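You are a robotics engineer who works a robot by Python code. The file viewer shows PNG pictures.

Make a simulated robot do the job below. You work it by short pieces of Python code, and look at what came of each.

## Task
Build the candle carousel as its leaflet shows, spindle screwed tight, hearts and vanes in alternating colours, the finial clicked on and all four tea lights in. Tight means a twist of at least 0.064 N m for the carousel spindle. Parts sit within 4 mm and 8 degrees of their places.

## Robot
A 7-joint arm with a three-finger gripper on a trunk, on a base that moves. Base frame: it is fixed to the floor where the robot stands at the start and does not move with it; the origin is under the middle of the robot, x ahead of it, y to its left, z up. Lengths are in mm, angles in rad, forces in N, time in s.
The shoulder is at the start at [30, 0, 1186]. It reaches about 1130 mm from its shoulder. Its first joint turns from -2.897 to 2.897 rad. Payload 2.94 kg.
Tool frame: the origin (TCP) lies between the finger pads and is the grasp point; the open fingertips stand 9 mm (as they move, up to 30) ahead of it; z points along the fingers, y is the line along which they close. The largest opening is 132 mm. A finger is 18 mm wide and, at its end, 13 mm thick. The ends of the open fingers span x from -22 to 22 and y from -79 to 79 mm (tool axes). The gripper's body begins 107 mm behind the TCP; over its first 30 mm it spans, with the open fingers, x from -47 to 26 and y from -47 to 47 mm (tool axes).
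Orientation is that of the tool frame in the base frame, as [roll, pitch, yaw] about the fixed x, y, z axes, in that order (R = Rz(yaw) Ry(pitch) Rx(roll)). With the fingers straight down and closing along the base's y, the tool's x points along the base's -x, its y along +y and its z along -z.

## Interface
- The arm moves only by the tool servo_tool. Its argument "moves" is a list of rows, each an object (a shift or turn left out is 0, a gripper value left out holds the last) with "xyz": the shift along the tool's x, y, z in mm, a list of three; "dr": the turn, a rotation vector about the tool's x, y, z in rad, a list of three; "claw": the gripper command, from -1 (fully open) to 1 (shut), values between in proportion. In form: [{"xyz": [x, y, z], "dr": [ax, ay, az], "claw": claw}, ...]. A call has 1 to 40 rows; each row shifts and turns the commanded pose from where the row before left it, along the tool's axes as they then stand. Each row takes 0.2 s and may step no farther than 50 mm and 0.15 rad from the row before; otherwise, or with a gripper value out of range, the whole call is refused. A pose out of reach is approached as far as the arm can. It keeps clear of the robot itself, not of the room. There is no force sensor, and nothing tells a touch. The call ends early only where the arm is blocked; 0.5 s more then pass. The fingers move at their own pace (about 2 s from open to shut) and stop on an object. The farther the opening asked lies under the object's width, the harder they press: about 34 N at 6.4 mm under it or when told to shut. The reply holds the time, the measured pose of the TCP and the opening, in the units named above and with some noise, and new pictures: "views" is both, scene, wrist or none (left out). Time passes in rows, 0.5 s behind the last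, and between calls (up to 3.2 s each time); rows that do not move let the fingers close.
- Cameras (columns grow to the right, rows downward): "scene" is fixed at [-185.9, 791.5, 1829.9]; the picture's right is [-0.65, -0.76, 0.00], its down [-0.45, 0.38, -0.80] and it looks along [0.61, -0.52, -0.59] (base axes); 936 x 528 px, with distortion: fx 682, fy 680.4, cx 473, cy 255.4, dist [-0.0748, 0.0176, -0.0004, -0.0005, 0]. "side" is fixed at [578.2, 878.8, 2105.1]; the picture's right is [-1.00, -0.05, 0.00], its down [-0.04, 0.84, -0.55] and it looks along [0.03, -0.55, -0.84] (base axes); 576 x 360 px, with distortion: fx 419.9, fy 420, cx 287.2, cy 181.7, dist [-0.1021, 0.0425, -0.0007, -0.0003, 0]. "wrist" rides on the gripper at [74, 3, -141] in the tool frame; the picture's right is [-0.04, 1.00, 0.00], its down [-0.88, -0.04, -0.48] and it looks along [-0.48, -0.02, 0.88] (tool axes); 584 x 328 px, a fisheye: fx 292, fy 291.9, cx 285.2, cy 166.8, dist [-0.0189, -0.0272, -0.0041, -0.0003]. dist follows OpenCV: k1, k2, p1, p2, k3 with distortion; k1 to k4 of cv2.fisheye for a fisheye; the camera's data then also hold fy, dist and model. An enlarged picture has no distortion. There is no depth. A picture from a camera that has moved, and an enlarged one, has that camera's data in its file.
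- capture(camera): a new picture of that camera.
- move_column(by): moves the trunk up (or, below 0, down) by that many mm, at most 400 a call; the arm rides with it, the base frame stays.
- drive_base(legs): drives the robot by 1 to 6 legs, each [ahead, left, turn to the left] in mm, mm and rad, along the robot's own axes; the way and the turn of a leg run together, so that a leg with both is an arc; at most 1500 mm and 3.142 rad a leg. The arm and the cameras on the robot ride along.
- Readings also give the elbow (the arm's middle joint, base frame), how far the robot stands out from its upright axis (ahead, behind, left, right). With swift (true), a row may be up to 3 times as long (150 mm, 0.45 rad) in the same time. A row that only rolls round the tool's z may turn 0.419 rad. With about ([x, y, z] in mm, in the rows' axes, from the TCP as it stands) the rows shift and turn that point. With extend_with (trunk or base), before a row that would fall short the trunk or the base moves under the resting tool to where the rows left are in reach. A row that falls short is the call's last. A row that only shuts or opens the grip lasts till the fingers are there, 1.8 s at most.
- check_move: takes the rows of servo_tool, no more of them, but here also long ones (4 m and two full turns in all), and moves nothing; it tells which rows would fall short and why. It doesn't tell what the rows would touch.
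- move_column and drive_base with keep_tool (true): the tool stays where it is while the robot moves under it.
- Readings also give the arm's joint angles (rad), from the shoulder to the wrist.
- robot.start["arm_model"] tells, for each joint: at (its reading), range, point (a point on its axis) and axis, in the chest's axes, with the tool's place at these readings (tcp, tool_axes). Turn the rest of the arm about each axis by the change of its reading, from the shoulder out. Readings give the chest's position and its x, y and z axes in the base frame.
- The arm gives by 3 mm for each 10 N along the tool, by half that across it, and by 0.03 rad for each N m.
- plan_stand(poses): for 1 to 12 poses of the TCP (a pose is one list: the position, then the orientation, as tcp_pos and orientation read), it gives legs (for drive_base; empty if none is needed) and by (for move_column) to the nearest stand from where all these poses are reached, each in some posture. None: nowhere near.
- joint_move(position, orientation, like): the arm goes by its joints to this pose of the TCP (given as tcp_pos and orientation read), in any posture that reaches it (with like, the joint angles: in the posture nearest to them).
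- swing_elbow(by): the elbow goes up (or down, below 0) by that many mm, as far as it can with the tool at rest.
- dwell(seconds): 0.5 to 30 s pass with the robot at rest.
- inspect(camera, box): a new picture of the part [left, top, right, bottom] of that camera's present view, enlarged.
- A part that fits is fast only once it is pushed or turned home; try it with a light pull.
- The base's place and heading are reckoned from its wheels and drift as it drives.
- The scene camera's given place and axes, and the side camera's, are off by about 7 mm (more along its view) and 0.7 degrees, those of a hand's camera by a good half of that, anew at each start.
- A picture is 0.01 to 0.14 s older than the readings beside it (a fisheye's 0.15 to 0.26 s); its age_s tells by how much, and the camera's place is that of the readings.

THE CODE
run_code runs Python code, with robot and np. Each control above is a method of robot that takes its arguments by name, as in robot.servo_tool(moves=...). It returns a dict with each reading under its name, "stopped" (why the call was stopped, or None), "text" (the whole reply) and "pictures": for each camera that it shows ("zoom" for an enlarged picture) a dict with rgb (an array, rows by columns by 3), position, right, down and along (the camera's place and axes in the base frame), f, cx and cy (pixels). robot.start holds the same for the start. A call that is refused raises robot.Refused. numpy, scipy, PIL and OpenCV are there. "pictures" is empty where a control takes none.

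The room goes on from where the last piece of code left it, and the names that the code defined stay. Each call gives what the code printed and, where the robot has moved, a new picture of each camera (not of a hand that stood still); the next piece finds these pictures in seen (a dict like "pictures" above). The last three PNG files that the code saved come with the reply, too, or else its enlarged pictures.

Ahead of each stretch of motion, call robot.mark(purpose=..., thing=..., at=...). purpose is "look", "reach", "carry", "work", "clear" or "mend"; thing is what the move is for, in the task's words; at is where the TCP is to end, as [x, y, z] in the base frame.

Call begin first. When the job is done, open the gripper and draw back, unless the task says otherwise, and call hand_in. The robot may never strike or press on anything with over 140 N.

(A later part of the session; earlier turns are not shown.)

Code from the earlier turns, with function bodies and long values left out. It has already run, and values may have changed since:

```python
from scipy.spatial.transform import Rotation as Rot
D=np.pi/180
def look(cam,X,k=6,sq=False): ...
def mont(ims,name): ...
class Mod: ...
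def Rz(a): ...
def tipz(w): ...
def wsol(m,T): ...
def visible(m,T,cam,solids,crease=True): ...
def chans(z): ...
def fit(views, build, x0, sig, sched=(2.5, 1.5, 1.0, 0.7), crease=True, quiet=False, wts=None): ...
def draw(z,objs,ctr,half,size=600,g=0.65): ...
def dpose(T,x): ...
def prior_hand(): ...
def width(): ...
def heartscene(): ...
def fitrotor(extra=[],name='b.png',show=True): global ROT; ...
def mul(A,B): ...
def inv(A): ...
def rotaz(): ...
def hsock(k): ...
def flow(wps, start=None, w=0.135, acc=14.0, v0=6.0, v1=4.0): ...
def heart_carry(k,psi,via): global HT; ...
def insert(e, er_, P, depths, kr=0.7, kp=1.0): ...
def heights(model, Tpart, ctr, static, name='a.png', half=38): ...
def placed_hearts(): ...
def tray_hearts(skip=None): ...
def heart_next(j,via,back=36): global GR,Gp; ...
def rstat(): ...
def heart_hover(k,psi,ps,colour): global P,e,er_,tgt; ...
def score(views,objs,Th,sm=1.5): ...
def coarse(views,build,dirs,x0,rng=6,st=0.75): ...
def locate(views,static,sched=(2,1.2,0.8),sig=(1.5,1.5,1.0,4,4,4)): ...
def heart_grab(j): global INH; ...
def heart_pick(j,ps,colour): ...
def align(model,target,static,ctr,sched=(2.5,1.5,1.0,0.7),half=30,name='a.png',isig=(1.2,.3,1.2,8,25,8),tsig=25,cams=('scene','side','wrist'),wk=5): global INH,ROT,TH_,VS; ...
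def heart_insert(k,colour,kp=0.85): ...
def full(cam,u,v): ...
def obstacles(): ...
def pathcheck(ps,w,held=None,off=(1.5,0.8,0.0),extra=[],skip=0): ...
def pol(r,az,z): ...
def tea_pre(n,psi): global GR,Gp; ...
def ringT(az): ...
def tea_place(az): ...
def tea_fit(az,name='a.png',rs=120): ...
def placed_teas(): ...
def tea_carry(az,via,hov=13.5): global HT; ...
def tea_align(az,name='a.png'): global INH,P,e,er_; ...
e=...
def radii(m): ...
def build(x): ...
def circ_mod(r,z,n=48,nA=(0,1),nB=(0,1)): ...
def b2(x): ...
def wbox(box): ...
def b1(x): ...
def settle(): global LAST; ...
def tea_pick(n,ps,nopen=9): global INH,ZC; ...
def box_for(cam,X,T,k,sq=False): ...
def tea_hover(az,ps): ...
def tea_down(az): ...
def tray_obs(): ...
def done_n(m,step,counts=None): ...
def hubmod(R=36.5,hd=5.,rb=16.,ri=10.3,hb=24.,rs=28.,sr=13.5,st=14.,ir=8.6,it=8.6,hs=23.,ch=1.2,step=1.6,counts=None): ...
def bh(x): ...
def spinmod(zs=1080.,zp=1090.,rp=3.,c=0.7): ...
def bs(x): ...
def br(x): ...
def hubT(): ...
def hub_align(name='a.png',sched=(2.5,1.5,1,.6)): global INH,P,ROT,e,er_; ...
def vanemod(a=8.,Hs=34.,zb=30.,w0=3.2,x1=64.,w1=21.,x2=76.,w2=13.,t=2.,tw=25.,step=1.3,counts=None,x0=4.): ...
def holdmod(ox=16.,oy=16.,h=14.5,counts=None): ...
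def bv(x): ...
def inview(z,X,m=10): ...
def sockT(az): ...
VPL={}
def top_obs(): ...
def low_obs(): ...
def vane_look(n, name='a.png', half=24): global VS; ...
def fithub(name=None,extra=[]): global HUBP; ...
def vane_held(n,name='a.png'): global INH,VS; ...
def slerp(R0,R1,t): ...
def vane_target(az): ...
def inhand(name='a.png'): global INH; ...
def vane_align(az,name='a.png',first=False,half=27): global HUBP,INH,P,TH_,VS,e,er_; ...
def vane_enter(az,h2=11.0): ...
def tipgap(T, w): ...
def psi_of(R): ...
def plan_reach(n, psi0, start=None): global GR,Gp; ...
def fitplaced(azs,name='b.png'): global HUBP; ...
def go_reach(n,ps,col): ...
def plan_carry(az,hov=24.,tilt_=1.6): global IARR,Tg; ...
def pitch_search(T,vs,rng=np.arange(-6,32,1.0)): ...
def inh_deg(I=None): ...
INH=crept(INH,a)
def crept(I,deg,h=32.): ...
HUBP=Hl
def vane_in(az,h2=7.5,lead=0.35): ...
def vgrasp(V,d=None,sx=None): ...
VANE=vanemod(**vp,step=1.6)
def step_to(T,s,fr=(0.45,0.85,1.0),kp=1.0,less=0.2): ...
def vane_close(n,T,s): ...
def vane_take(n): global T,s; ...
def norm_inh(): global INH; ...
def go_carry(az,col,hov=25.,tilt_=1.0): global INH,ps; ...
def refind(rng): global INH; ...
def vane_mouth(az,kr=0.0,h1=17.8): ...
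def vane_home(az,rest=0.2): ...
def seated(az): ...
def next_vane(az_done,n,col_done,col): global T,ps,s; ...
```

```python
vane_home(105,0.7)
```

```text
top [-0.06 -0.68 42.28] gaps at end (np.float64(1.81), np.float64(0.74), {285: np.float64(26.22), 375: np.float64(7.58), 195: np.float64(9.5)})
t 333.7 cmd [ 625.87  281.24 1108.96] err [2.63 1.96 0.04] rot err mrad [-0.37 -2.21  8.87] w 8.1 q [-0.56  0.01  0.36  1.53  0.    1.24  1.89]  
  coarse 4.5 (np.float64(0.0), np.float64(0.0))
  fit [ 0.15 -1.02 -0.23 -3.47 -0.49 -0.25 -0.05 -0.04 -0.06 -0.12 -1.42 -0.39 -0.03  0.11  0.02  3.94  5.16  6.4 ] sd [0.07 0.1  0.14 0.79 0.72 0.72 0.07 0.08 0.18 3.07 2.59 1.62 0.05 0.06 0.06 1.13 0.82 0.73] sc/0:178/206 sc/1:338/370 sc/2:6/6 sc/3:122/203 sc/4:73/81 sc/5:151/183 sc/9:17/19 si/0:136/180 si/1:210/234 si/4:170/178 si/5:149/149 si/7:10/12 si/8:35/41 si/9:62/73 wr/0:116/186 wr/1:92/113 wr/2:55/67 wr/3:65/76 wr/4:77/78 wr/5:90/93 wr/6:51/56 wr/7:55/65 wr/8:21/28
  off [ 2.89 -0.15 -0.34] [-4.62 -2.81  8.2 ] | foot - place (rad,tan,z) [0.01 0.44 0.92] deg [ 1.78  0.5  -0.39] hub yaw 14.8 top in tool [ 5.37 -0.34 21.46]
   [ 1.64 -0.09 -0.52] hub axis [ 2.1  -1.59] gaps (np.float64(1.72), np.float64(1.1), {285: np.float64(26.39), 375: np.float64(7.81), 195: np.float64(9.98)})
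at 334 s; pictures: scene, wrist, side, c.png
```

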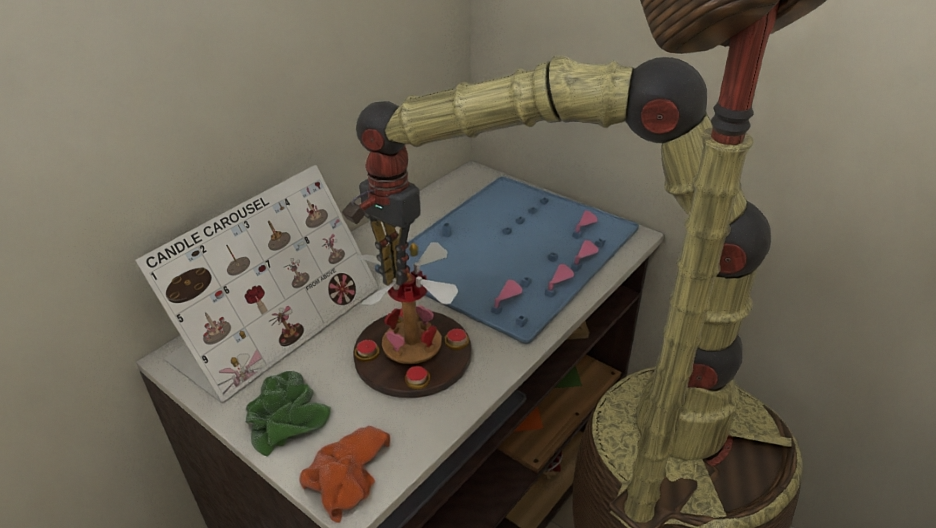

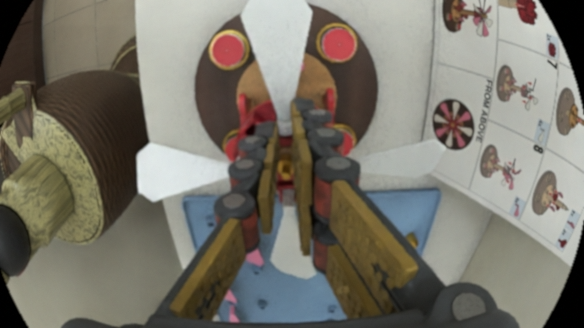

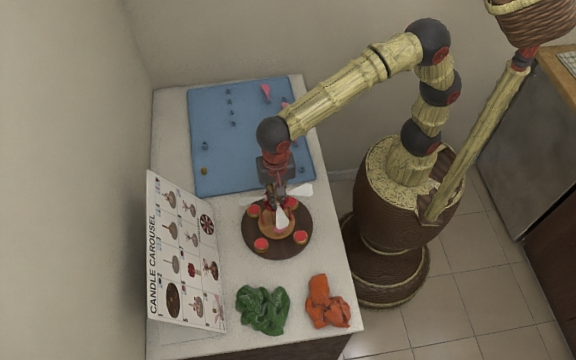

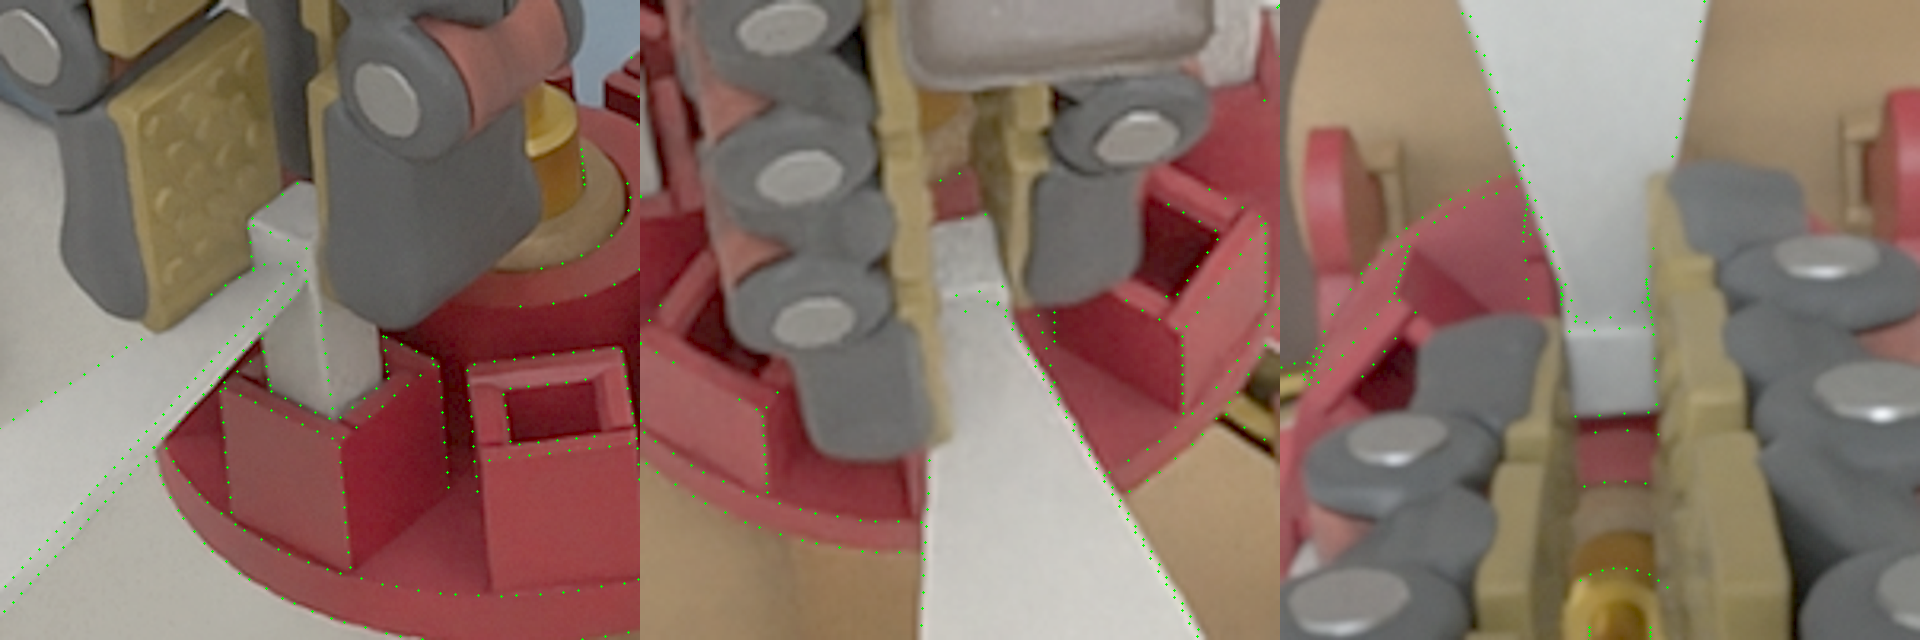

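```python
OV=np.array([4.3,0.5,-0.3])
next_vane(105,'B4','white','pink')
```

```text
clearance {'rotor': (14.0, 0), 'spindle': (4.1, 0), 'hub': (15.5, 0), 'spin2': (5.6, 0), 'v285': (18.9, 7), 'v375': (3.0, 0), 'v195': (10.2, 0), 'v105': (2.5, 0), 'vaneF3': (20.2, 27), 'vaneB4': (3.1, 28)} rows 29
t 335.0 cmd [ 625.87  281.24 1108.96] err [ 2.03  1.76 -2.56] rot err mrad [-4.97 -0.24  8.86] w 15.5 q [-0.56  0.02  0.36  1.53 -0.    1.24  1.89]  
t 342.0 cmd [ 692.19 -282.63  951.52] err [ 6.01  0.13 -0.42] rot err mrad [-0.31  4.7   0.51] w 15.9 q [ 0.52  0.25  0.46  1.45  0.06  1.03 -2.36]  
  hub [ 633.85  258.26 1046.33] yaw 14.4 axis [1.65 1.81]
  vane 105 [-0.6   0.15 -0.06] deg [1.73 2.73 0.02]
  coarse 4.09 (np.float64(-2.25), np.float64(0.0))
  fit [-1.81 -0.57  0.1   8.62 -0.88  2.2 ] sd [0.14 0.12 0.24 2.04 2.82 0.76] wr/1:12/13 wr/3:150/200 wr/7:63/93 wr/10:58/73 wr/11:34/50
  off [ 3.63 -0.4   0.56] [9.38 2.67 3.12] | stem top in tool [ 6.15 -0.94 32.96] tip 28.0
at 343 s; pictures: scene, wrist, side, b.png, a.png
```

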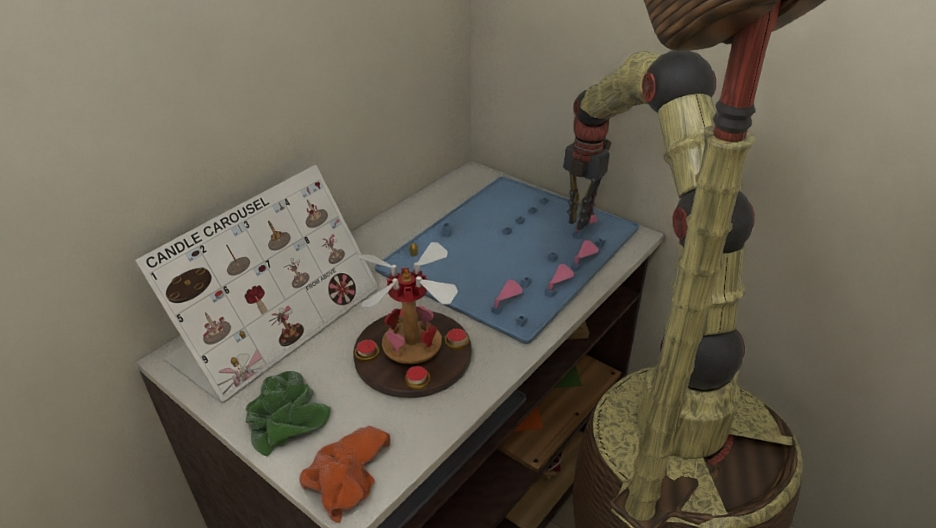

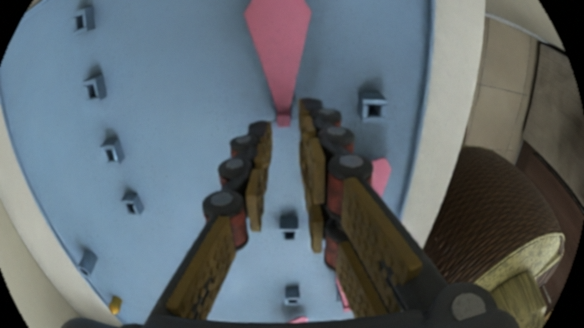

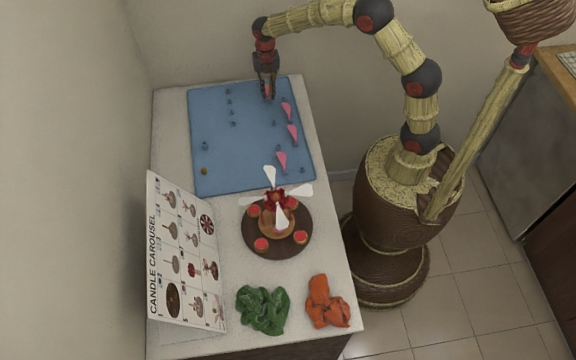

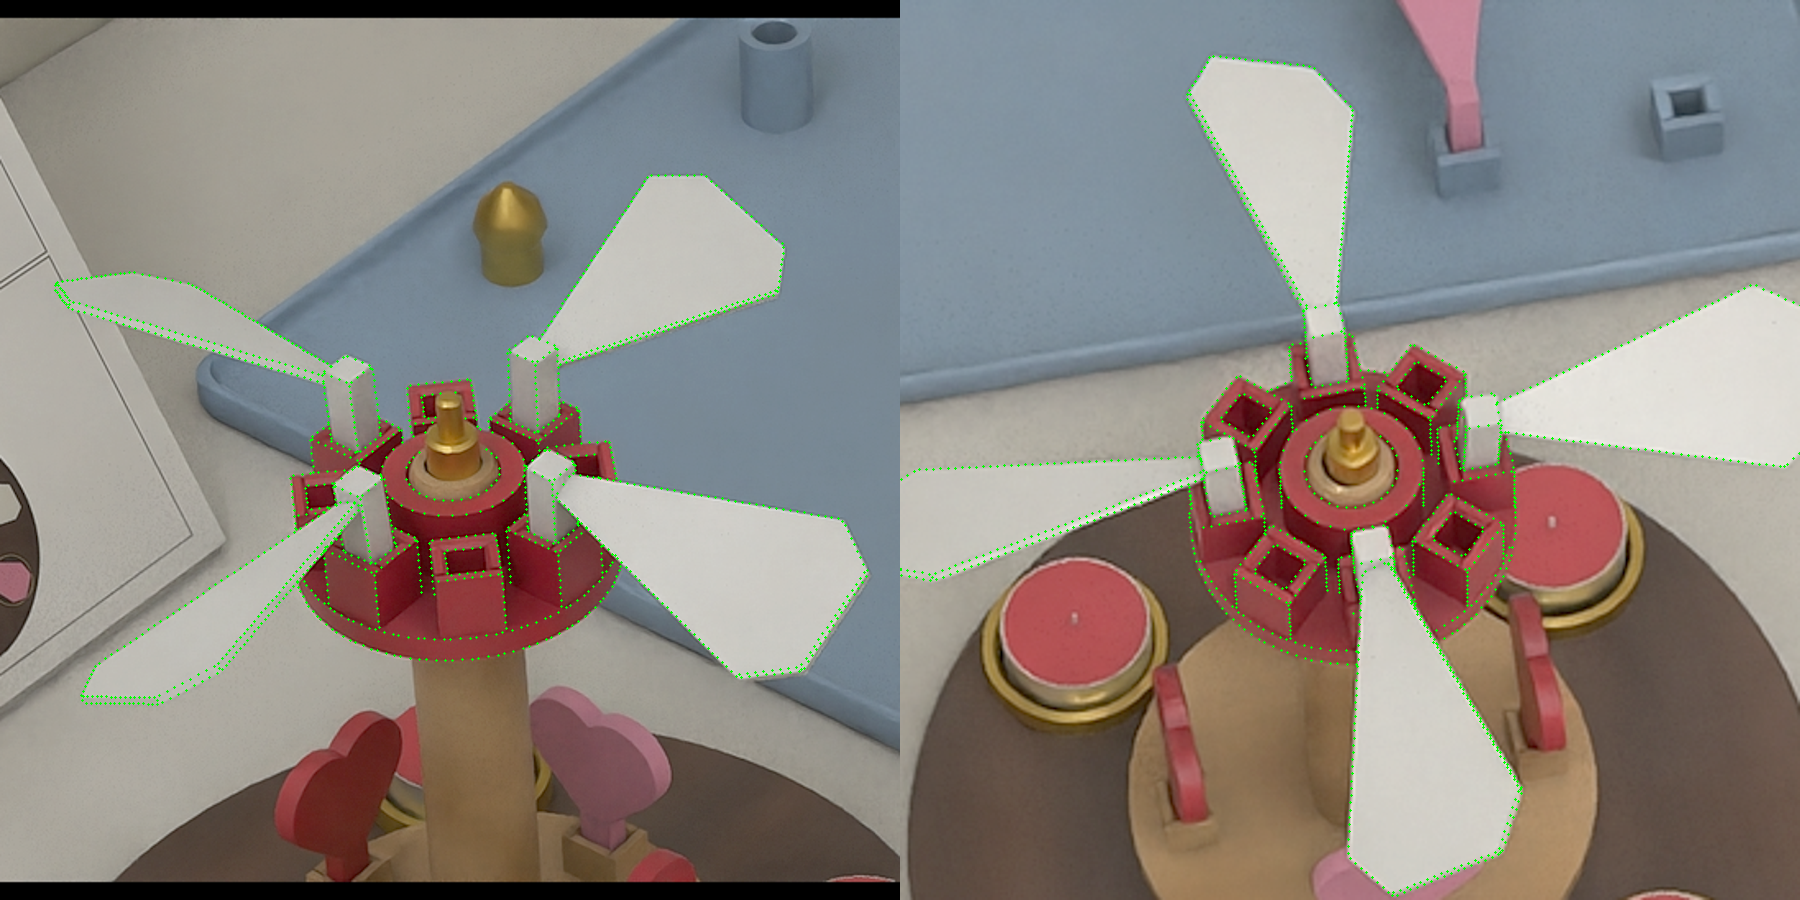

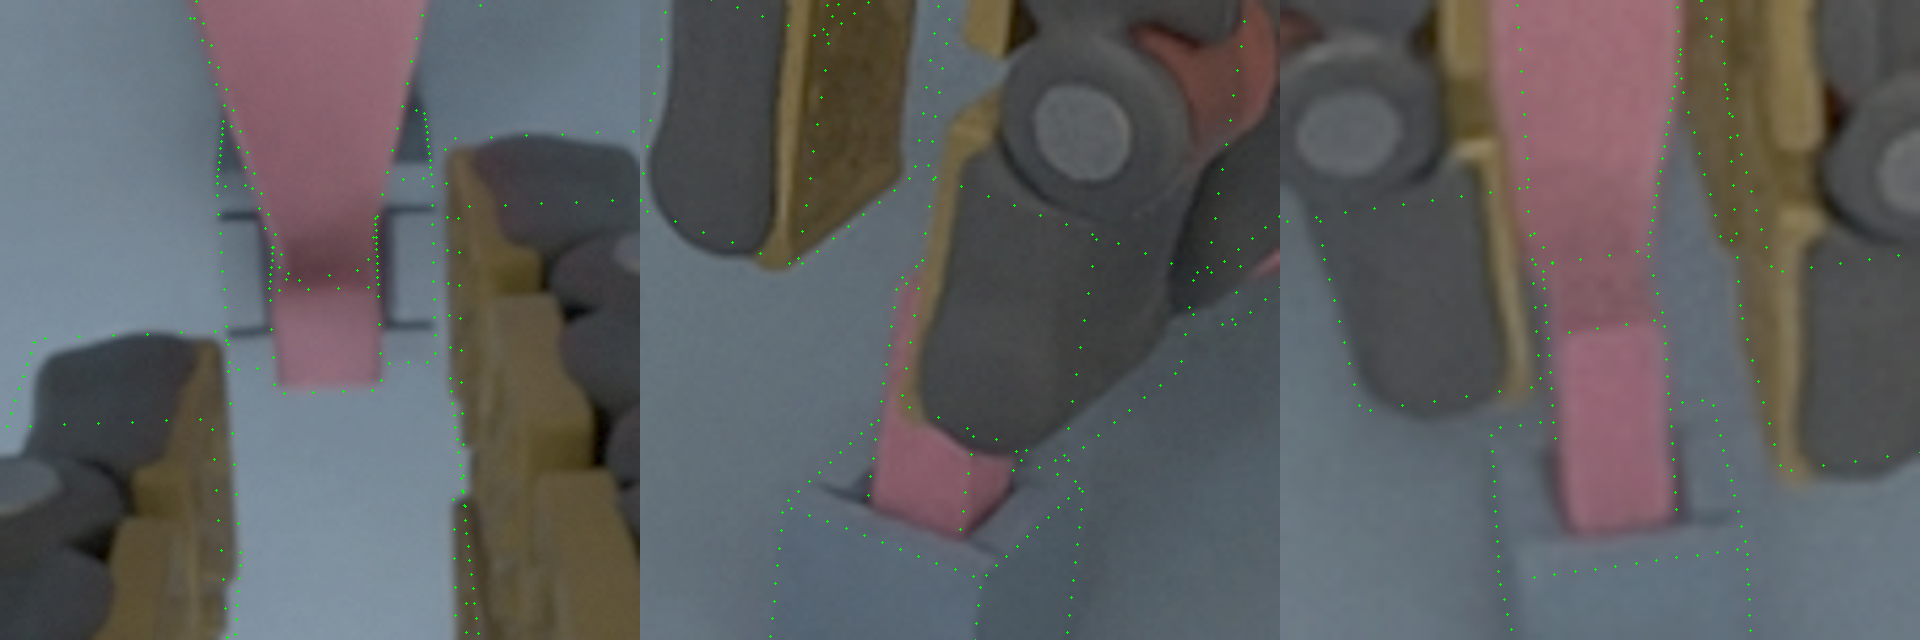

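```python
vane_take('B4')
```

```text
t 343.4 cmd [ 692.03 -281.43  940.92] err [ 5.27  0.83 -0.52] rot err mrad [-0.31  4.7   0.51] w 15.9 q [ 0.52  0.26  0.47  1.45  0.06  1.   -2.36]  
  coarse 4.26 (np.float64(-0.75), np.float64(0.0))
  fit [-0.97 -0.6   0.15  7.11 -1.02  2.19] sd [0.11 0.11 0.23 2.3  2.75 0.74] wr/1:11/11 wr/3:140/199 wr/7:61/93 wr/10:51/61 wr/11:33/45
  off [ 3.92 -0.45  0.07] [7.36 2.54 3.23] | stem top in tool [ 6.3  -0.54 21.82] tip 28.0
t 345.1 cmd [ 692.03 -281.43  940.92] err [ 5.27  1.53 -0.22] rot err mrad [4.26 2.71 3.3 ] w 8.0 q [ 0.52  0.26  0.47  1.46  0.06  1.01 -2.36]  
  fit [ -1.2   -0.76   0.31   5.78  -0.16   2.75  -0.42  -0.03  -0.05   1.9  -11.53   2.29] sd [ 0.16  0.18  0.22  1.95  2.58  1.19  0.14  0.17  0.29  5.27 10.17  2.2 ] wr/0:150/191 wr/2:28/28 wr/7:65/93 wr/10:40/43 wr/11:10/19 sc/0:37/57 sc/1:28/30 sc/2:142/200 sc/6:55/60 sc/7:71/89 sc/10:70/93 sc/11:58/65 si/0:22/23 si/1:20/23 si/2:142/199 si/6:73/87 si/7:71/91 si/10:35/60 si/11:27/42
  stem top in tool [ 6.78 -0.39 22.09] turn in hand (deg) [ 0.53 -0.03  0.12] w 8.0
at 345 s; pictures: scene, wrist, side, a.png, b.png
```

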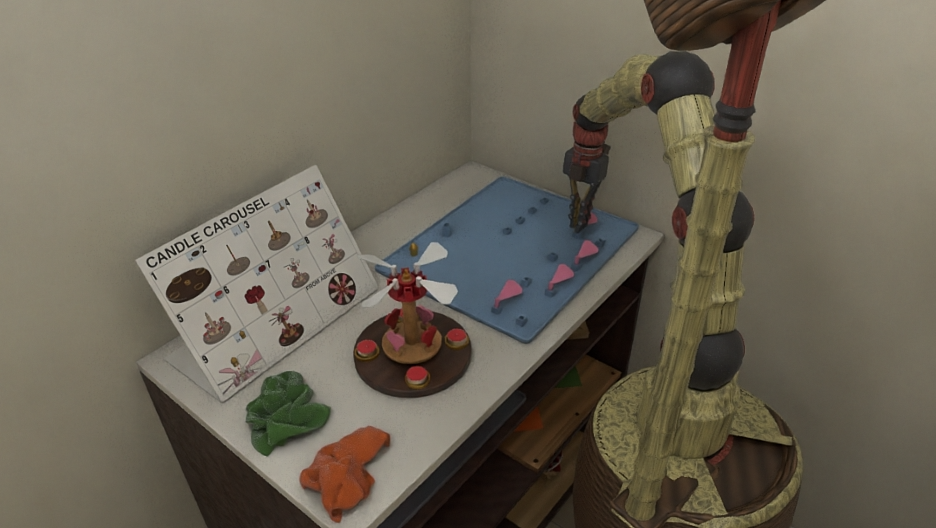

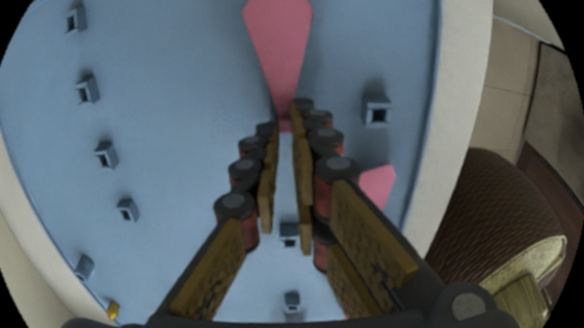

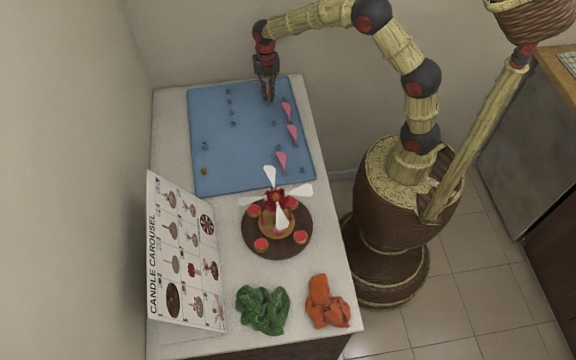

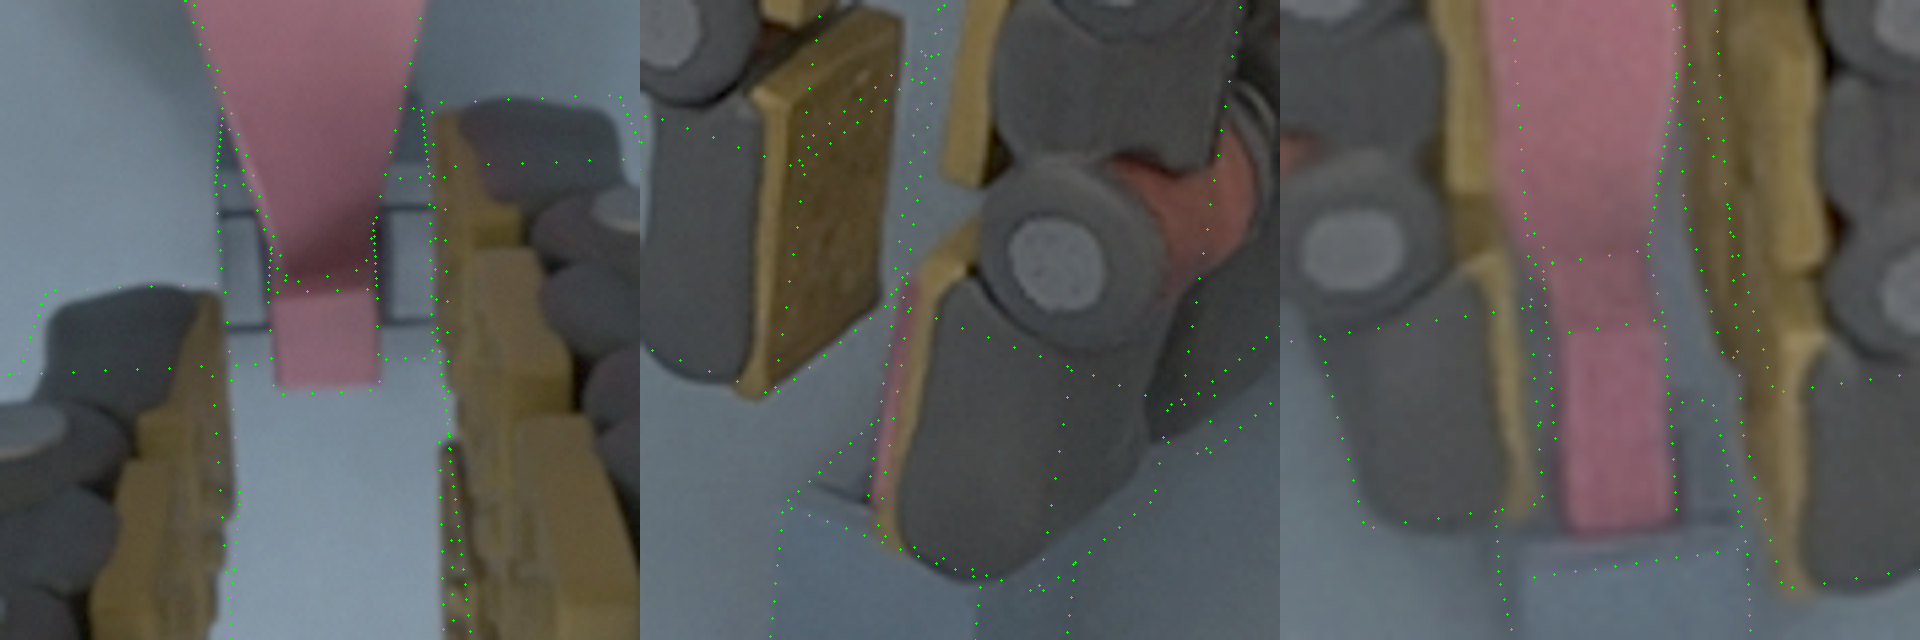

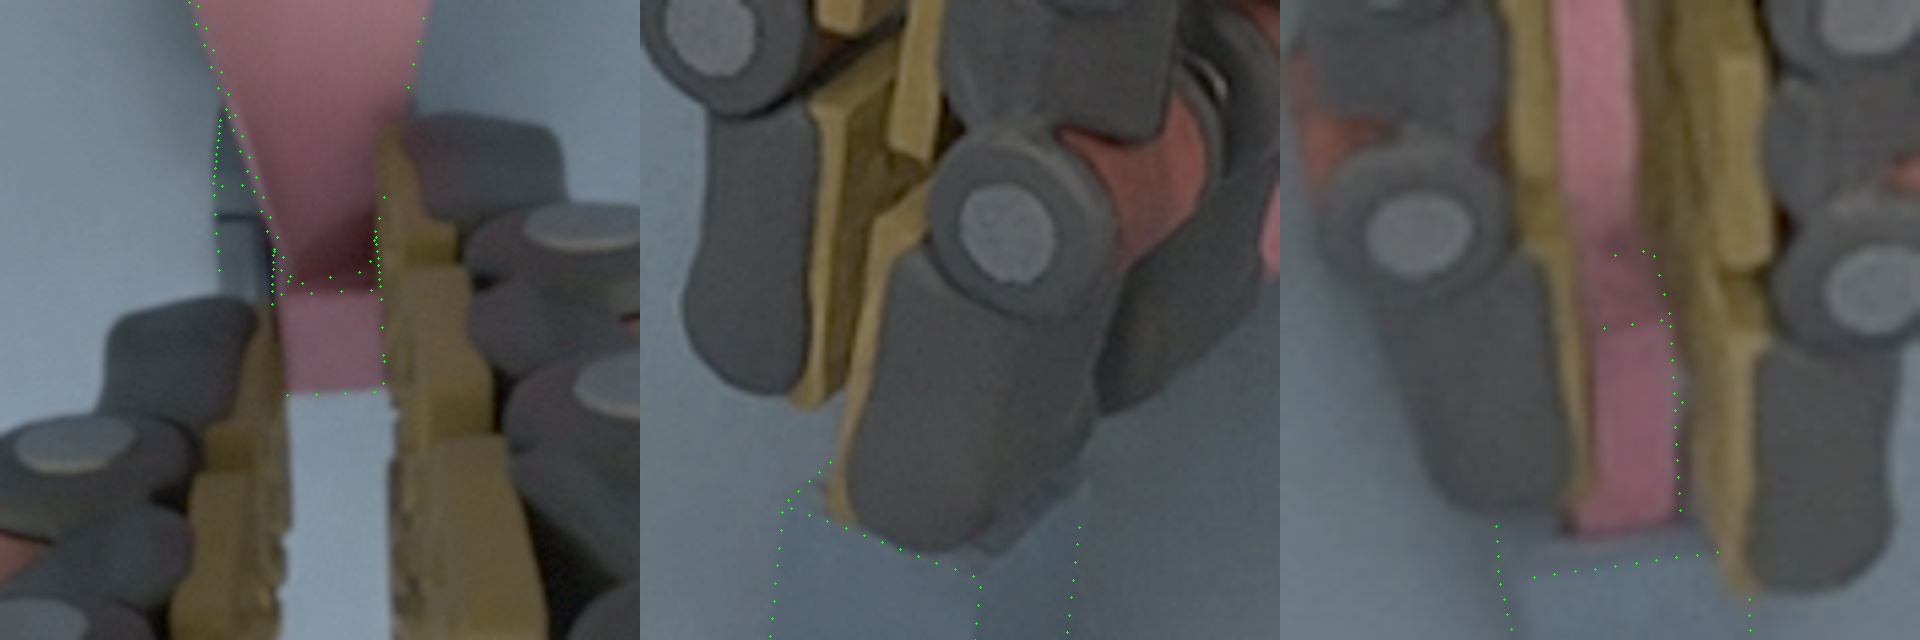

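```python
def norm_inh():
    global INH
    top=INH[0]+INH[1]@[0,0,34];rv=Rot.from_matrix(INH[1]@np.diag([1.,-1,-1])).as_rotvec()
    Rn=Rot.from_rotvec([0.9*D,rv[1]*0.8+0.3*D,0]).as_matrix()@np.diag([1.,-1,-1]);INH=(np.r_[top[0]-0.2,-0.35,top[2]]-Rn@[0,0,34],Rn)
OH=np.array([3.8,0.0,-1.3]);ROH=Rot.from_rotvec([-0.003,-0.001,0.007]).as_matrix()
go_carry(60,'pink',tilt_=0.6,hov=24.5)
```

```text
clearance {'vaneF3': (24.7, 0), 'v285': (19.3, 32), 'rotor': (15.2, 31), 'spindle': (14.3, 32), 'hub': (8.4, 32), 'spin2': (14.9, 32), 'v195': (20.7, 32), 'v375': (11.0, 31), 'v105': (9.6, 31)} rows 33
t 353.3 cmd [ 641.69  277.87 1134.21] err [ 3.21  1.73 -1.51] rot err mrad [ 2.64 -1.31  8.24] w 8.0 q [-0.55  0.04  0.33  1.48 -0.01  1.29  2.65]  
  pitch search -1.0 4.61
  coarse 4.55 (np.float64(0.75), np.float64(-1.5))
  fit [  0.55  -1.37  -0.21  -1.62   3.42  -0.13   0.12   0.06  -0.01   0.15 -15.16  -2.98  -0.    -0.02  -0.01  -0.37  -0.04  -0.1 ] sd [0.09 0.09 0.14 1.23 1.37 0.88 0.06 0.07 0.16 3.09 2.63 1.63 0.04 0.04 0.05 0.71 0.61 0.49] sc/0:166/183 sc/1:443/485 sc/2:77/99 sc/3:152/203 sc/4:115/124 sc/5:148/183 sc/6:197/231 sc/10:12/16 si/0:194/234 si/1:336/372 si/4:142/145 si/5:150/161 si/6:144/212 si/8:7/9 si/9:34/41 si/10:24/28 wr/0:154/192 wr/1:106/124 wr/2:46/67 wr/4:122/142 wr/5:9/18 wr/6:104/129 wr/8:10/13 wr/10:22/36
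  off [ 3.89 -0.42 -1.51] [-0.2   2.12  9.03] | foot - place (rad,tan,z) [ 0.24 -0.09 24.32] deg [0.26 0.31 0.28] hub yaw 14.4 top in tool [ 6.73 -0.29 22.08]
  in hand deg [ 0.91  0.01 -0.16] planned [ 0.9  -0.12 -0.  ]
at 354 s; pictures: scene, wrist, side, a.png
```

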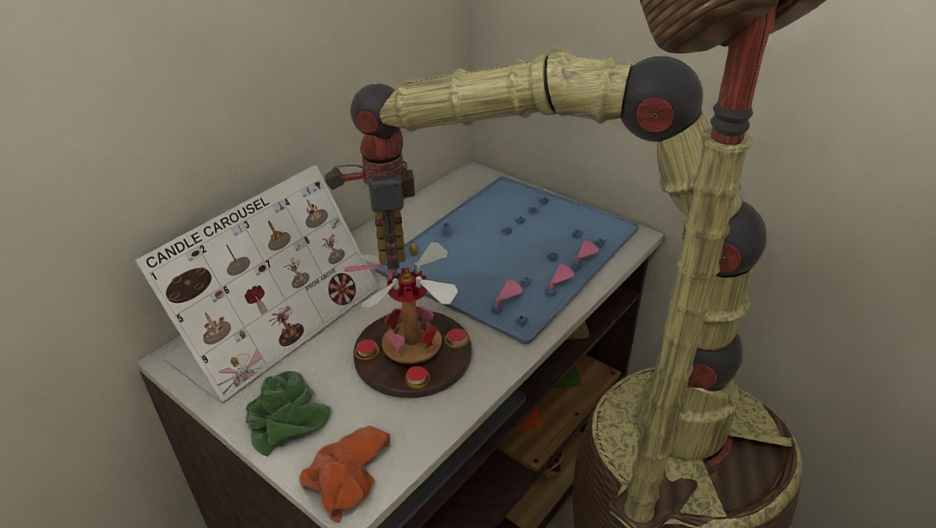

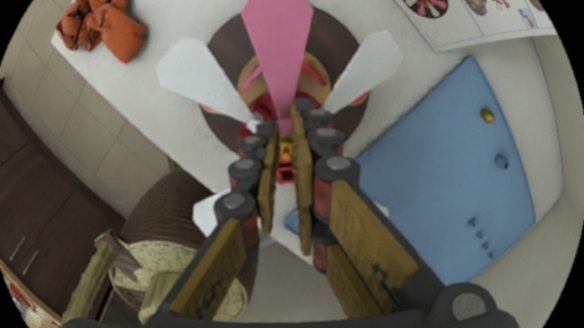

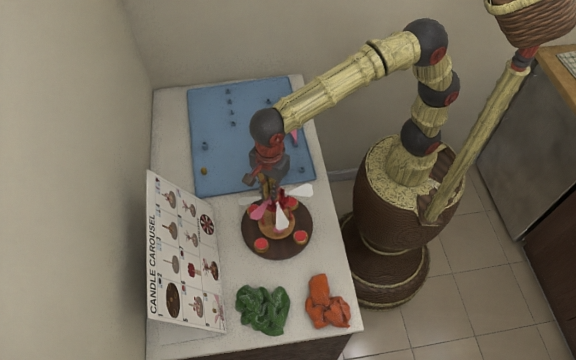

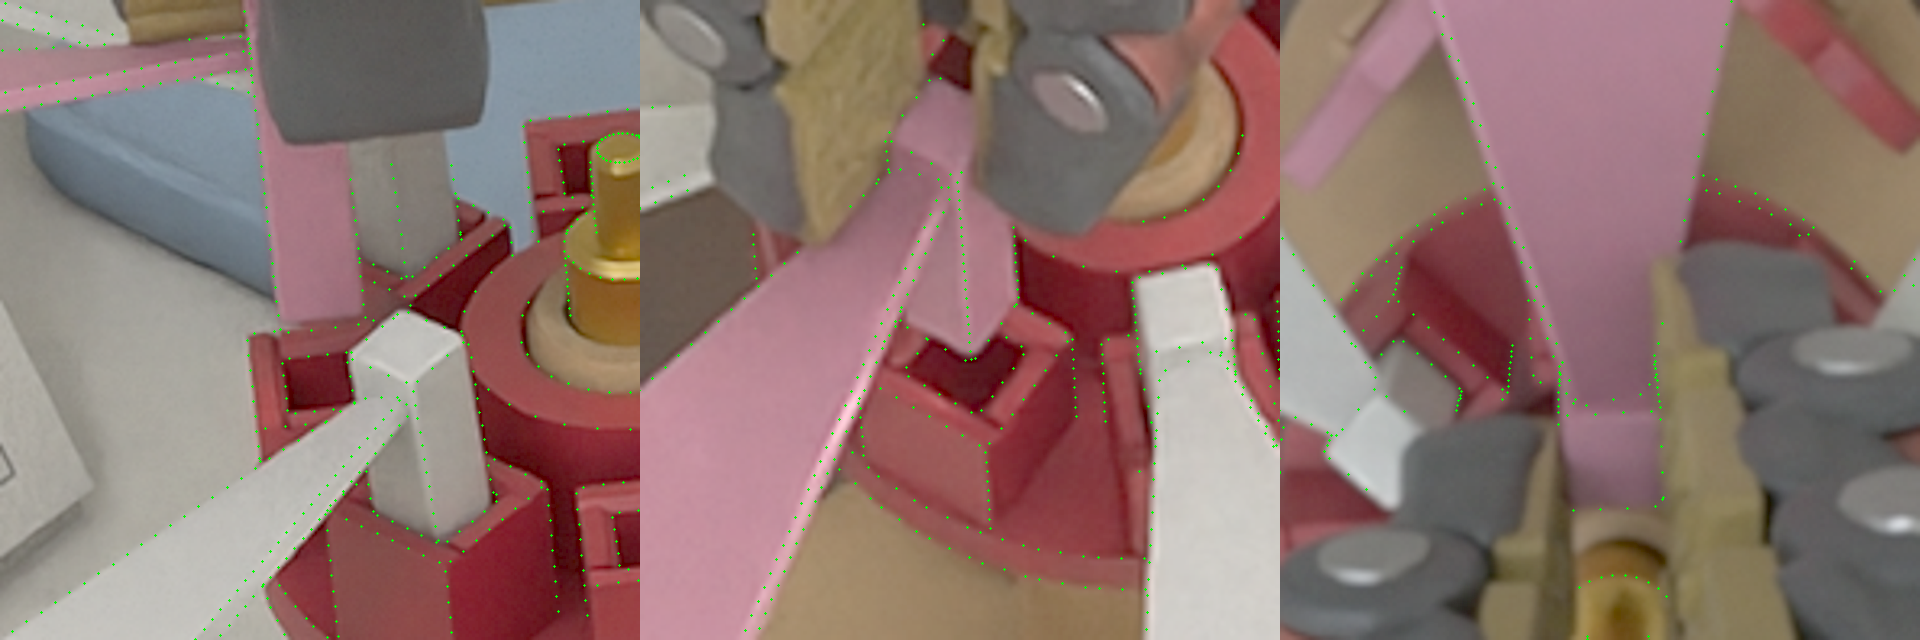

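```python
vane_mouth(60)
assert np.linalg.norm(e[:2])<2
vane_in(60,10.5)
for dz in (2,4,5,6,8,e[2]): print(round(e[2]-dz,1),tipgap((TH_[0]-[0,0,dz],TH_[1]),8.1),tipgap((TH_[0]-[0,0,dz],TH_[1]),13))
```

```text
t 354.7 cmd [ 641.46  277.66 1127.69] err [ 4.54  0.84 -1.69] rot err mrad [-1.12 -3.73 10.27] w 8.0 q [-0.55  0.04  0.34  1.48 -0.01  1.28  2.65]  
  coarse 4.63 (np.float64(0.0), np.float64(-0.75))
  fit [ 0.02 -1.35 -0.46  0.33  4.48 -0.61  0.1   0.03  0.13 -0.33 -0.42 -0.69  0.01 -0.   -0.01  0.08  0.01  0.02] sd [0.09 0.09 0.13 1.26 1.35 0.86 0.06 0.07 0.16 2.98 2.7  1.63 0.04 0.04 0.05 0.7  0.6  0.49] sc/0:159/179 sc/1:439/478 sc/2:75/99 sc/3:148/203 sc/4:110/116 sc/5:147/183 sc/6:194/231 sc/10:13/16 si/0:197/234 si/1:315/348 si/4:145/145 si/5:147/161 si/6:150/212 si/8:7/9 si/9:36/41 si/10:28/32 wr/0:162/192 wr/1:116/126 wr/2:48/68 wr/4:134/140 wr/5:11/18 wr/6:110/125 wr/8:10/16 wr/10:19/37
  off [ 3.83 -1.29 -1.81] [-0.18  2.5   9.15] | foot - place (rad,tan,z) [-0.73 -0.41 17.38] deg [0.26 0.35 0.33] hub yaw 14.4 top in tool [ 6.83 -0.25 22.21]
t 356.2 cmd [ 641.6   278.55 1120.82] err [ 4.3   0.75 -0.72] rot err mrad [-1.12 -3.73 10.27] w 8.0 q [-0.55  0.04  0.34  1.49 -0.01  1.26  2.65]  
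  coarse 4.39 (np.float64(0.0), np.float64(0.0))
  fit [ 0.41 -0.64  0.39  0.63  4.61 -0.91 -0.03  0.03 -0.15  1.03 -0.42 -0.55  0.24  0.11 -0.31 -3.63 -0.38  4.81] sd [0.09 0.09 0.14 1.35 1.35 0.94 0.06 0.08 0.17 3.07 2.95 1.71 0.05 0.04 0.05 0.85 0.82 0.55] sc/0:146/166 sc/1:318/466 sc/2:77/99 sc/3:102/203 sc/4:77/104 sc/5:90/183 sc/6:187/231 sc/10:14/16 si/0:186/219 si/1:298/335 si/4:138/140 si/5:139/161 si/6:165/209 si/8:7/9 si/9:35/41 si/10:27/33 wr/0:161/191 wr/1:106/114 wr/2:54/67 wr/4:107/136 wr/5:1/11 wr/6:97/120 wr/8:12/20 wr/10:15/39
  off [ 3.98 -0.85 -0.88] [0.57 2.26 8.75] | foot - place (rad,tan,z) [ 0.3   0.01 11.99] deg [0.45 0.16 0.06] hub yaw 14.67 top in tool [ 6.8  -0.22 22.06]
   [ 0.95 -0.04 -0.23] hub axis [1.23 5.74] gaps (np.float64(2.13), np.float64(12.28), {285: np.float64(13.68), 375: np.float64(7.18), 195: np.float64(22.71), 105: np.float64(6.56)})
10.0 (np.float64(1.43), np.float64(10.31), {285: np.float64(13.59), 375: np.float64(5.3), 195: np.float64(22.65), 105: np.float64(4.6)}) (np.float64(3.83), np.float64(9.67), {285: np.float64(11.82), 375: np.float64(4.69), 195: np.float64(20.89), 105: np.float64(3.92)})
8.0 (np.float64(1.41), np.float64(8.45), {285: np.float64(13.5), 375: np.float64(3.42), 195: np.float64(22.59), 105: np.float64(2.71)}) (np.float64(3.81), np.float64(7.83), {285: np.float64(11.73), 375: np.float64(2.81), 195: np.float64(20.83), 105: np.float64(2.01)})
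7.0 (np.float64(1.4), np.float64(7.46), {285: np.float64(13.46), 375: np.float64(2.49), 195: np.float64(22.56), 105: np.float64(1.79)}) (np.float64(3.8), np.float64(6.84), {285: np.float64(11.69), 375: np.float64(1.86), 195: np.float64(20.8), 105: np.float64(1.07)})
6.0 (np.float64(1.39), np.float64(6.46), {285: np.float64(13.42), 375: np.float64(1.54), 195: np.float64(22.53), 105: np.float64(0.85)}) (np.float64(3.79), np.float64(5.85), {285: np.float64(11.64), 375: np.float64(0.93), 195: np.float64(20.77), 105: np.float64(0.13)})
4.0 (np.float64(1.37), np.float64(4.48), {285: np.float64(13.33), 375: np.float64(0.52), 195: np.float64(22.47), 105: np.float64(-1.01)}) (np.float64(3.77), np.float64(3.87), {285: np.float64(11.56), 375: np.float64(-0.95), 195: np.float64(20.71), 105: np.float64(-1.73)})
0.0 (np.float64(1.34), np.float64(0.53), {285: np.float64(13.15), 375: np.float64(0.33), 195: np.float64(22.35), 105: np.float64(-1.42)}) (np.float64(3.74), np.float64(1.16), {285: np.float64(11.38), 375: np.float64(-1.43), 195: np.float64(20.59), 105: np.float64(-3.13)})
at 357 s; pictures: scene, wrist, side, b.png, c.png
```

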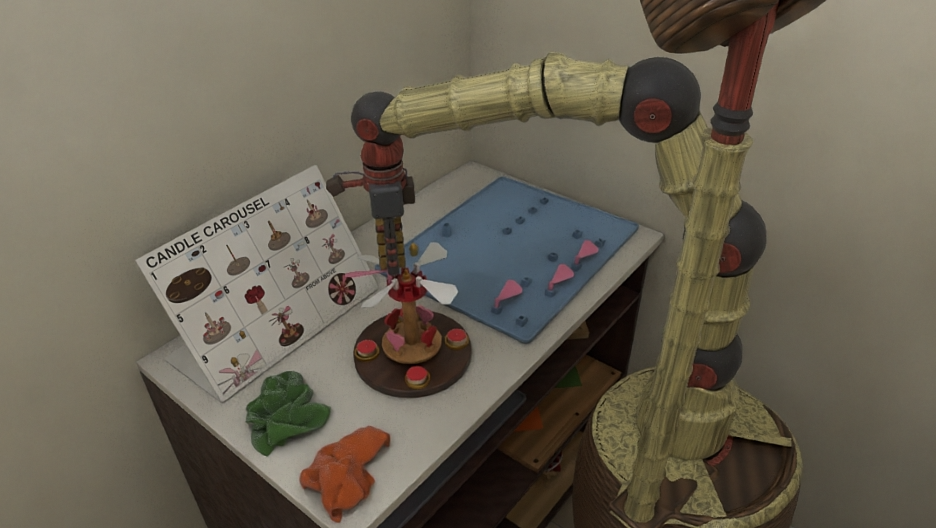

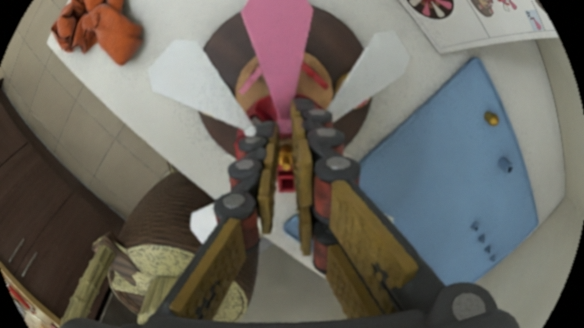

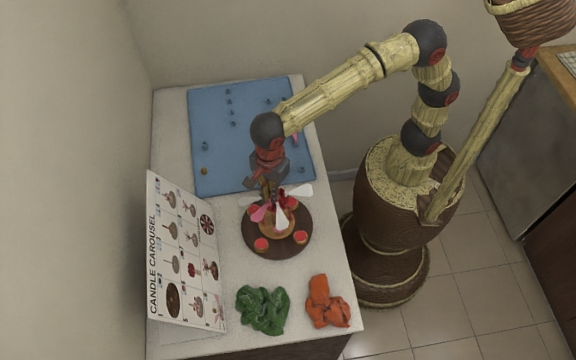

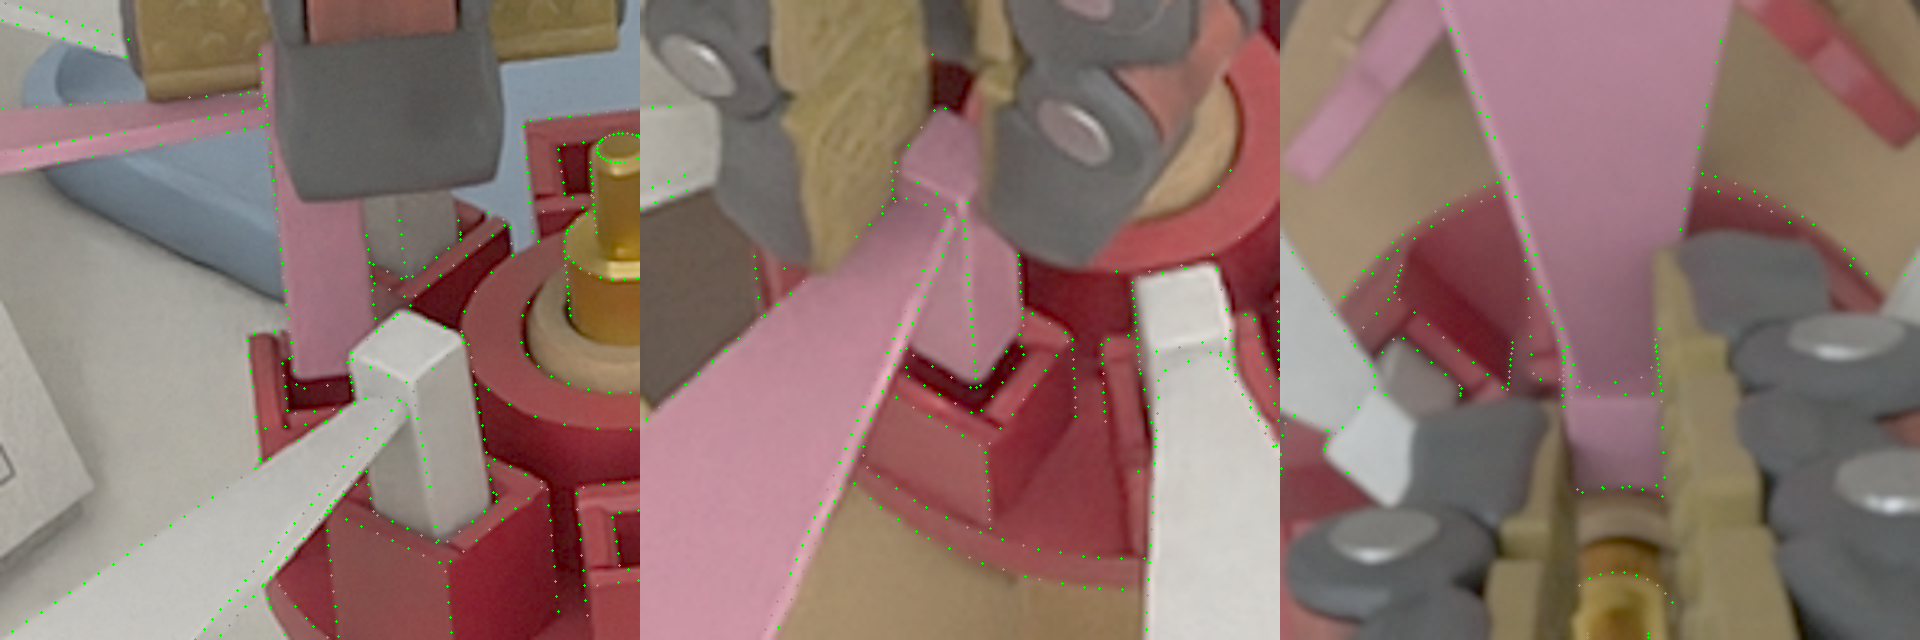

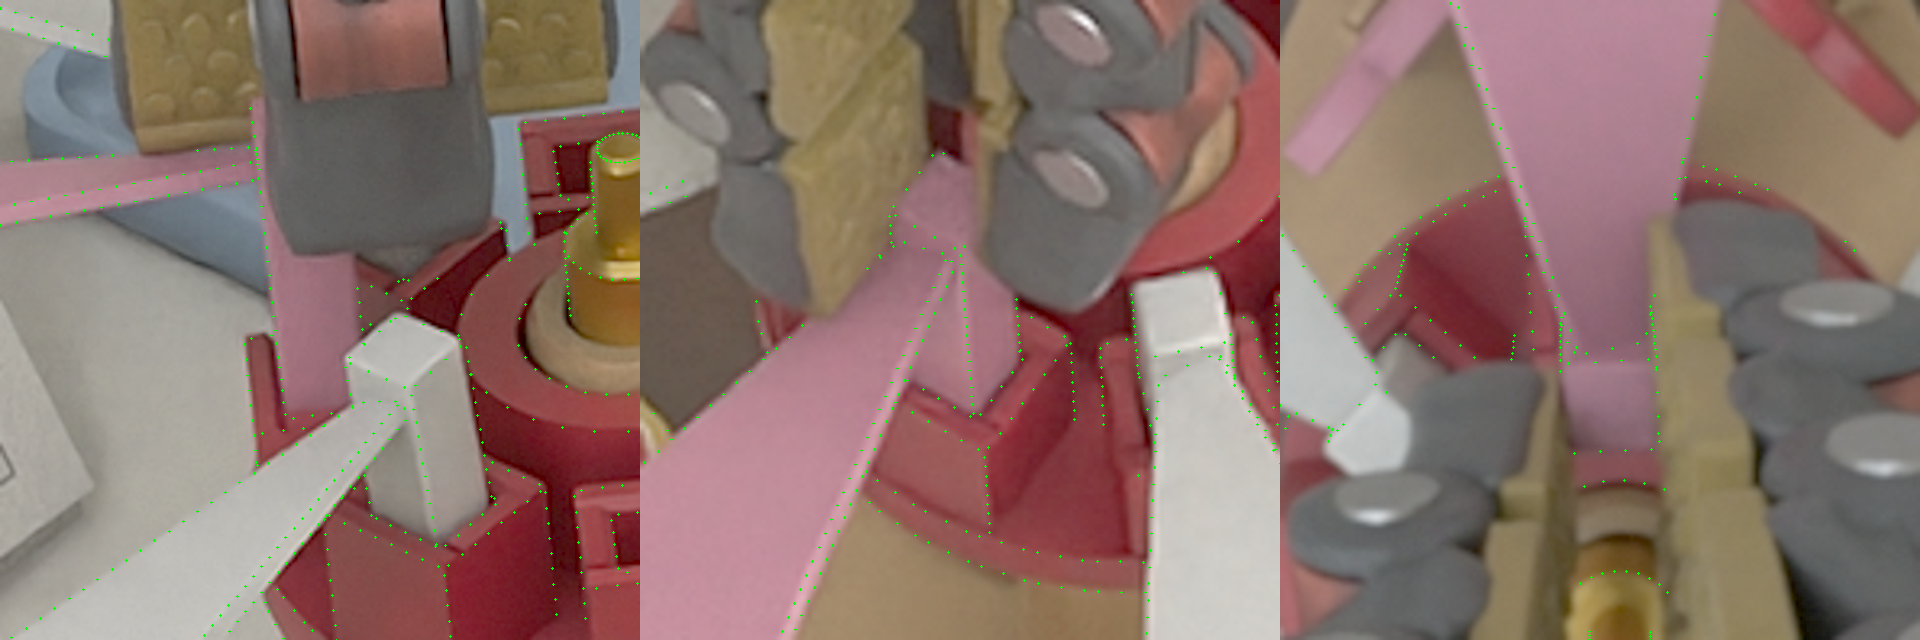

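```python
vane_align(60,'c.png',half=30);print(1000*HUBP[1][:2,2])
m=Mod();tz=tipz(8)
for sg,xs in [(1,(4,22)),(1,(-22,-4)),(-1,(-9,9))]: m.box(xs,sorted([sg*4-0.2,sg*17-0.2]),(tz-12,tz))
m.done(0.7);c=TH_[0]+TH_[1]@[0,0,27];z=look('wrist',c,5);z['T']=TH_
o=[(m,TH_,1)]+[(VANE,VPL[a],1) for a in VPL]
mont([draw(z,o,c,28,900),draw(look('side',c),o,c,28,900)],'a.png')
for a in (105,375): print(a,TH_[1].T@(VPL[a][0]+VPL[a][1]@[0,0,34]-TH_[0]))
```

```text
coarse 4.58 (np.float64(0.0), np.float64(0.0))
  fit [ 0.4  -0.64  0.39  0.2   4.01 -0.62 -0.01 -0.05 -0.07  0.84 -1.12  0.81  0.   -0.01 -0.02 -0.    0.34 -0.21] sd [0.09 0.09 0.14 1.29 1.3  0.94 0.06 0.08 0.17 3.05 2.9  1.7  0.05 0.04 0.05 0.86 0.82 0.56] sc/0:149/167 sc/1:318/465 sc/2:75/99 sc/3:100/203 sc/4:73/104 sc/5:84/183 sc/6:178/231 sc/10:15/16 si/0:184/220 si/1:298/335 si/4:138/140 si/5:136/161 si/6:161/209 si/8:7/9 si/9:35/41 si/10:28/33 wr/0:160/193 wr/1:104/114 wr/2:54/67 wr/4:110/136 wr/5:1/11 wr/6:97/120 wr/8:10/18 wr/10:19/41
  off [ 3.97 -0.84 -0.88] [0.15 1.66 9.03] | foot - place (rad,tan,z) [ 0.25  0.06 12.09] deg [0.44 0.21 0.04] hub yaw 14.66 top in tool [ 6.79 -0.26 21.98]
[1.57 5.74]
105 [ -0.6  -20.78  34.  ]
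375 [-1.29 20.45 34.83]
at 357 s; pictures: c.png, a.png
```

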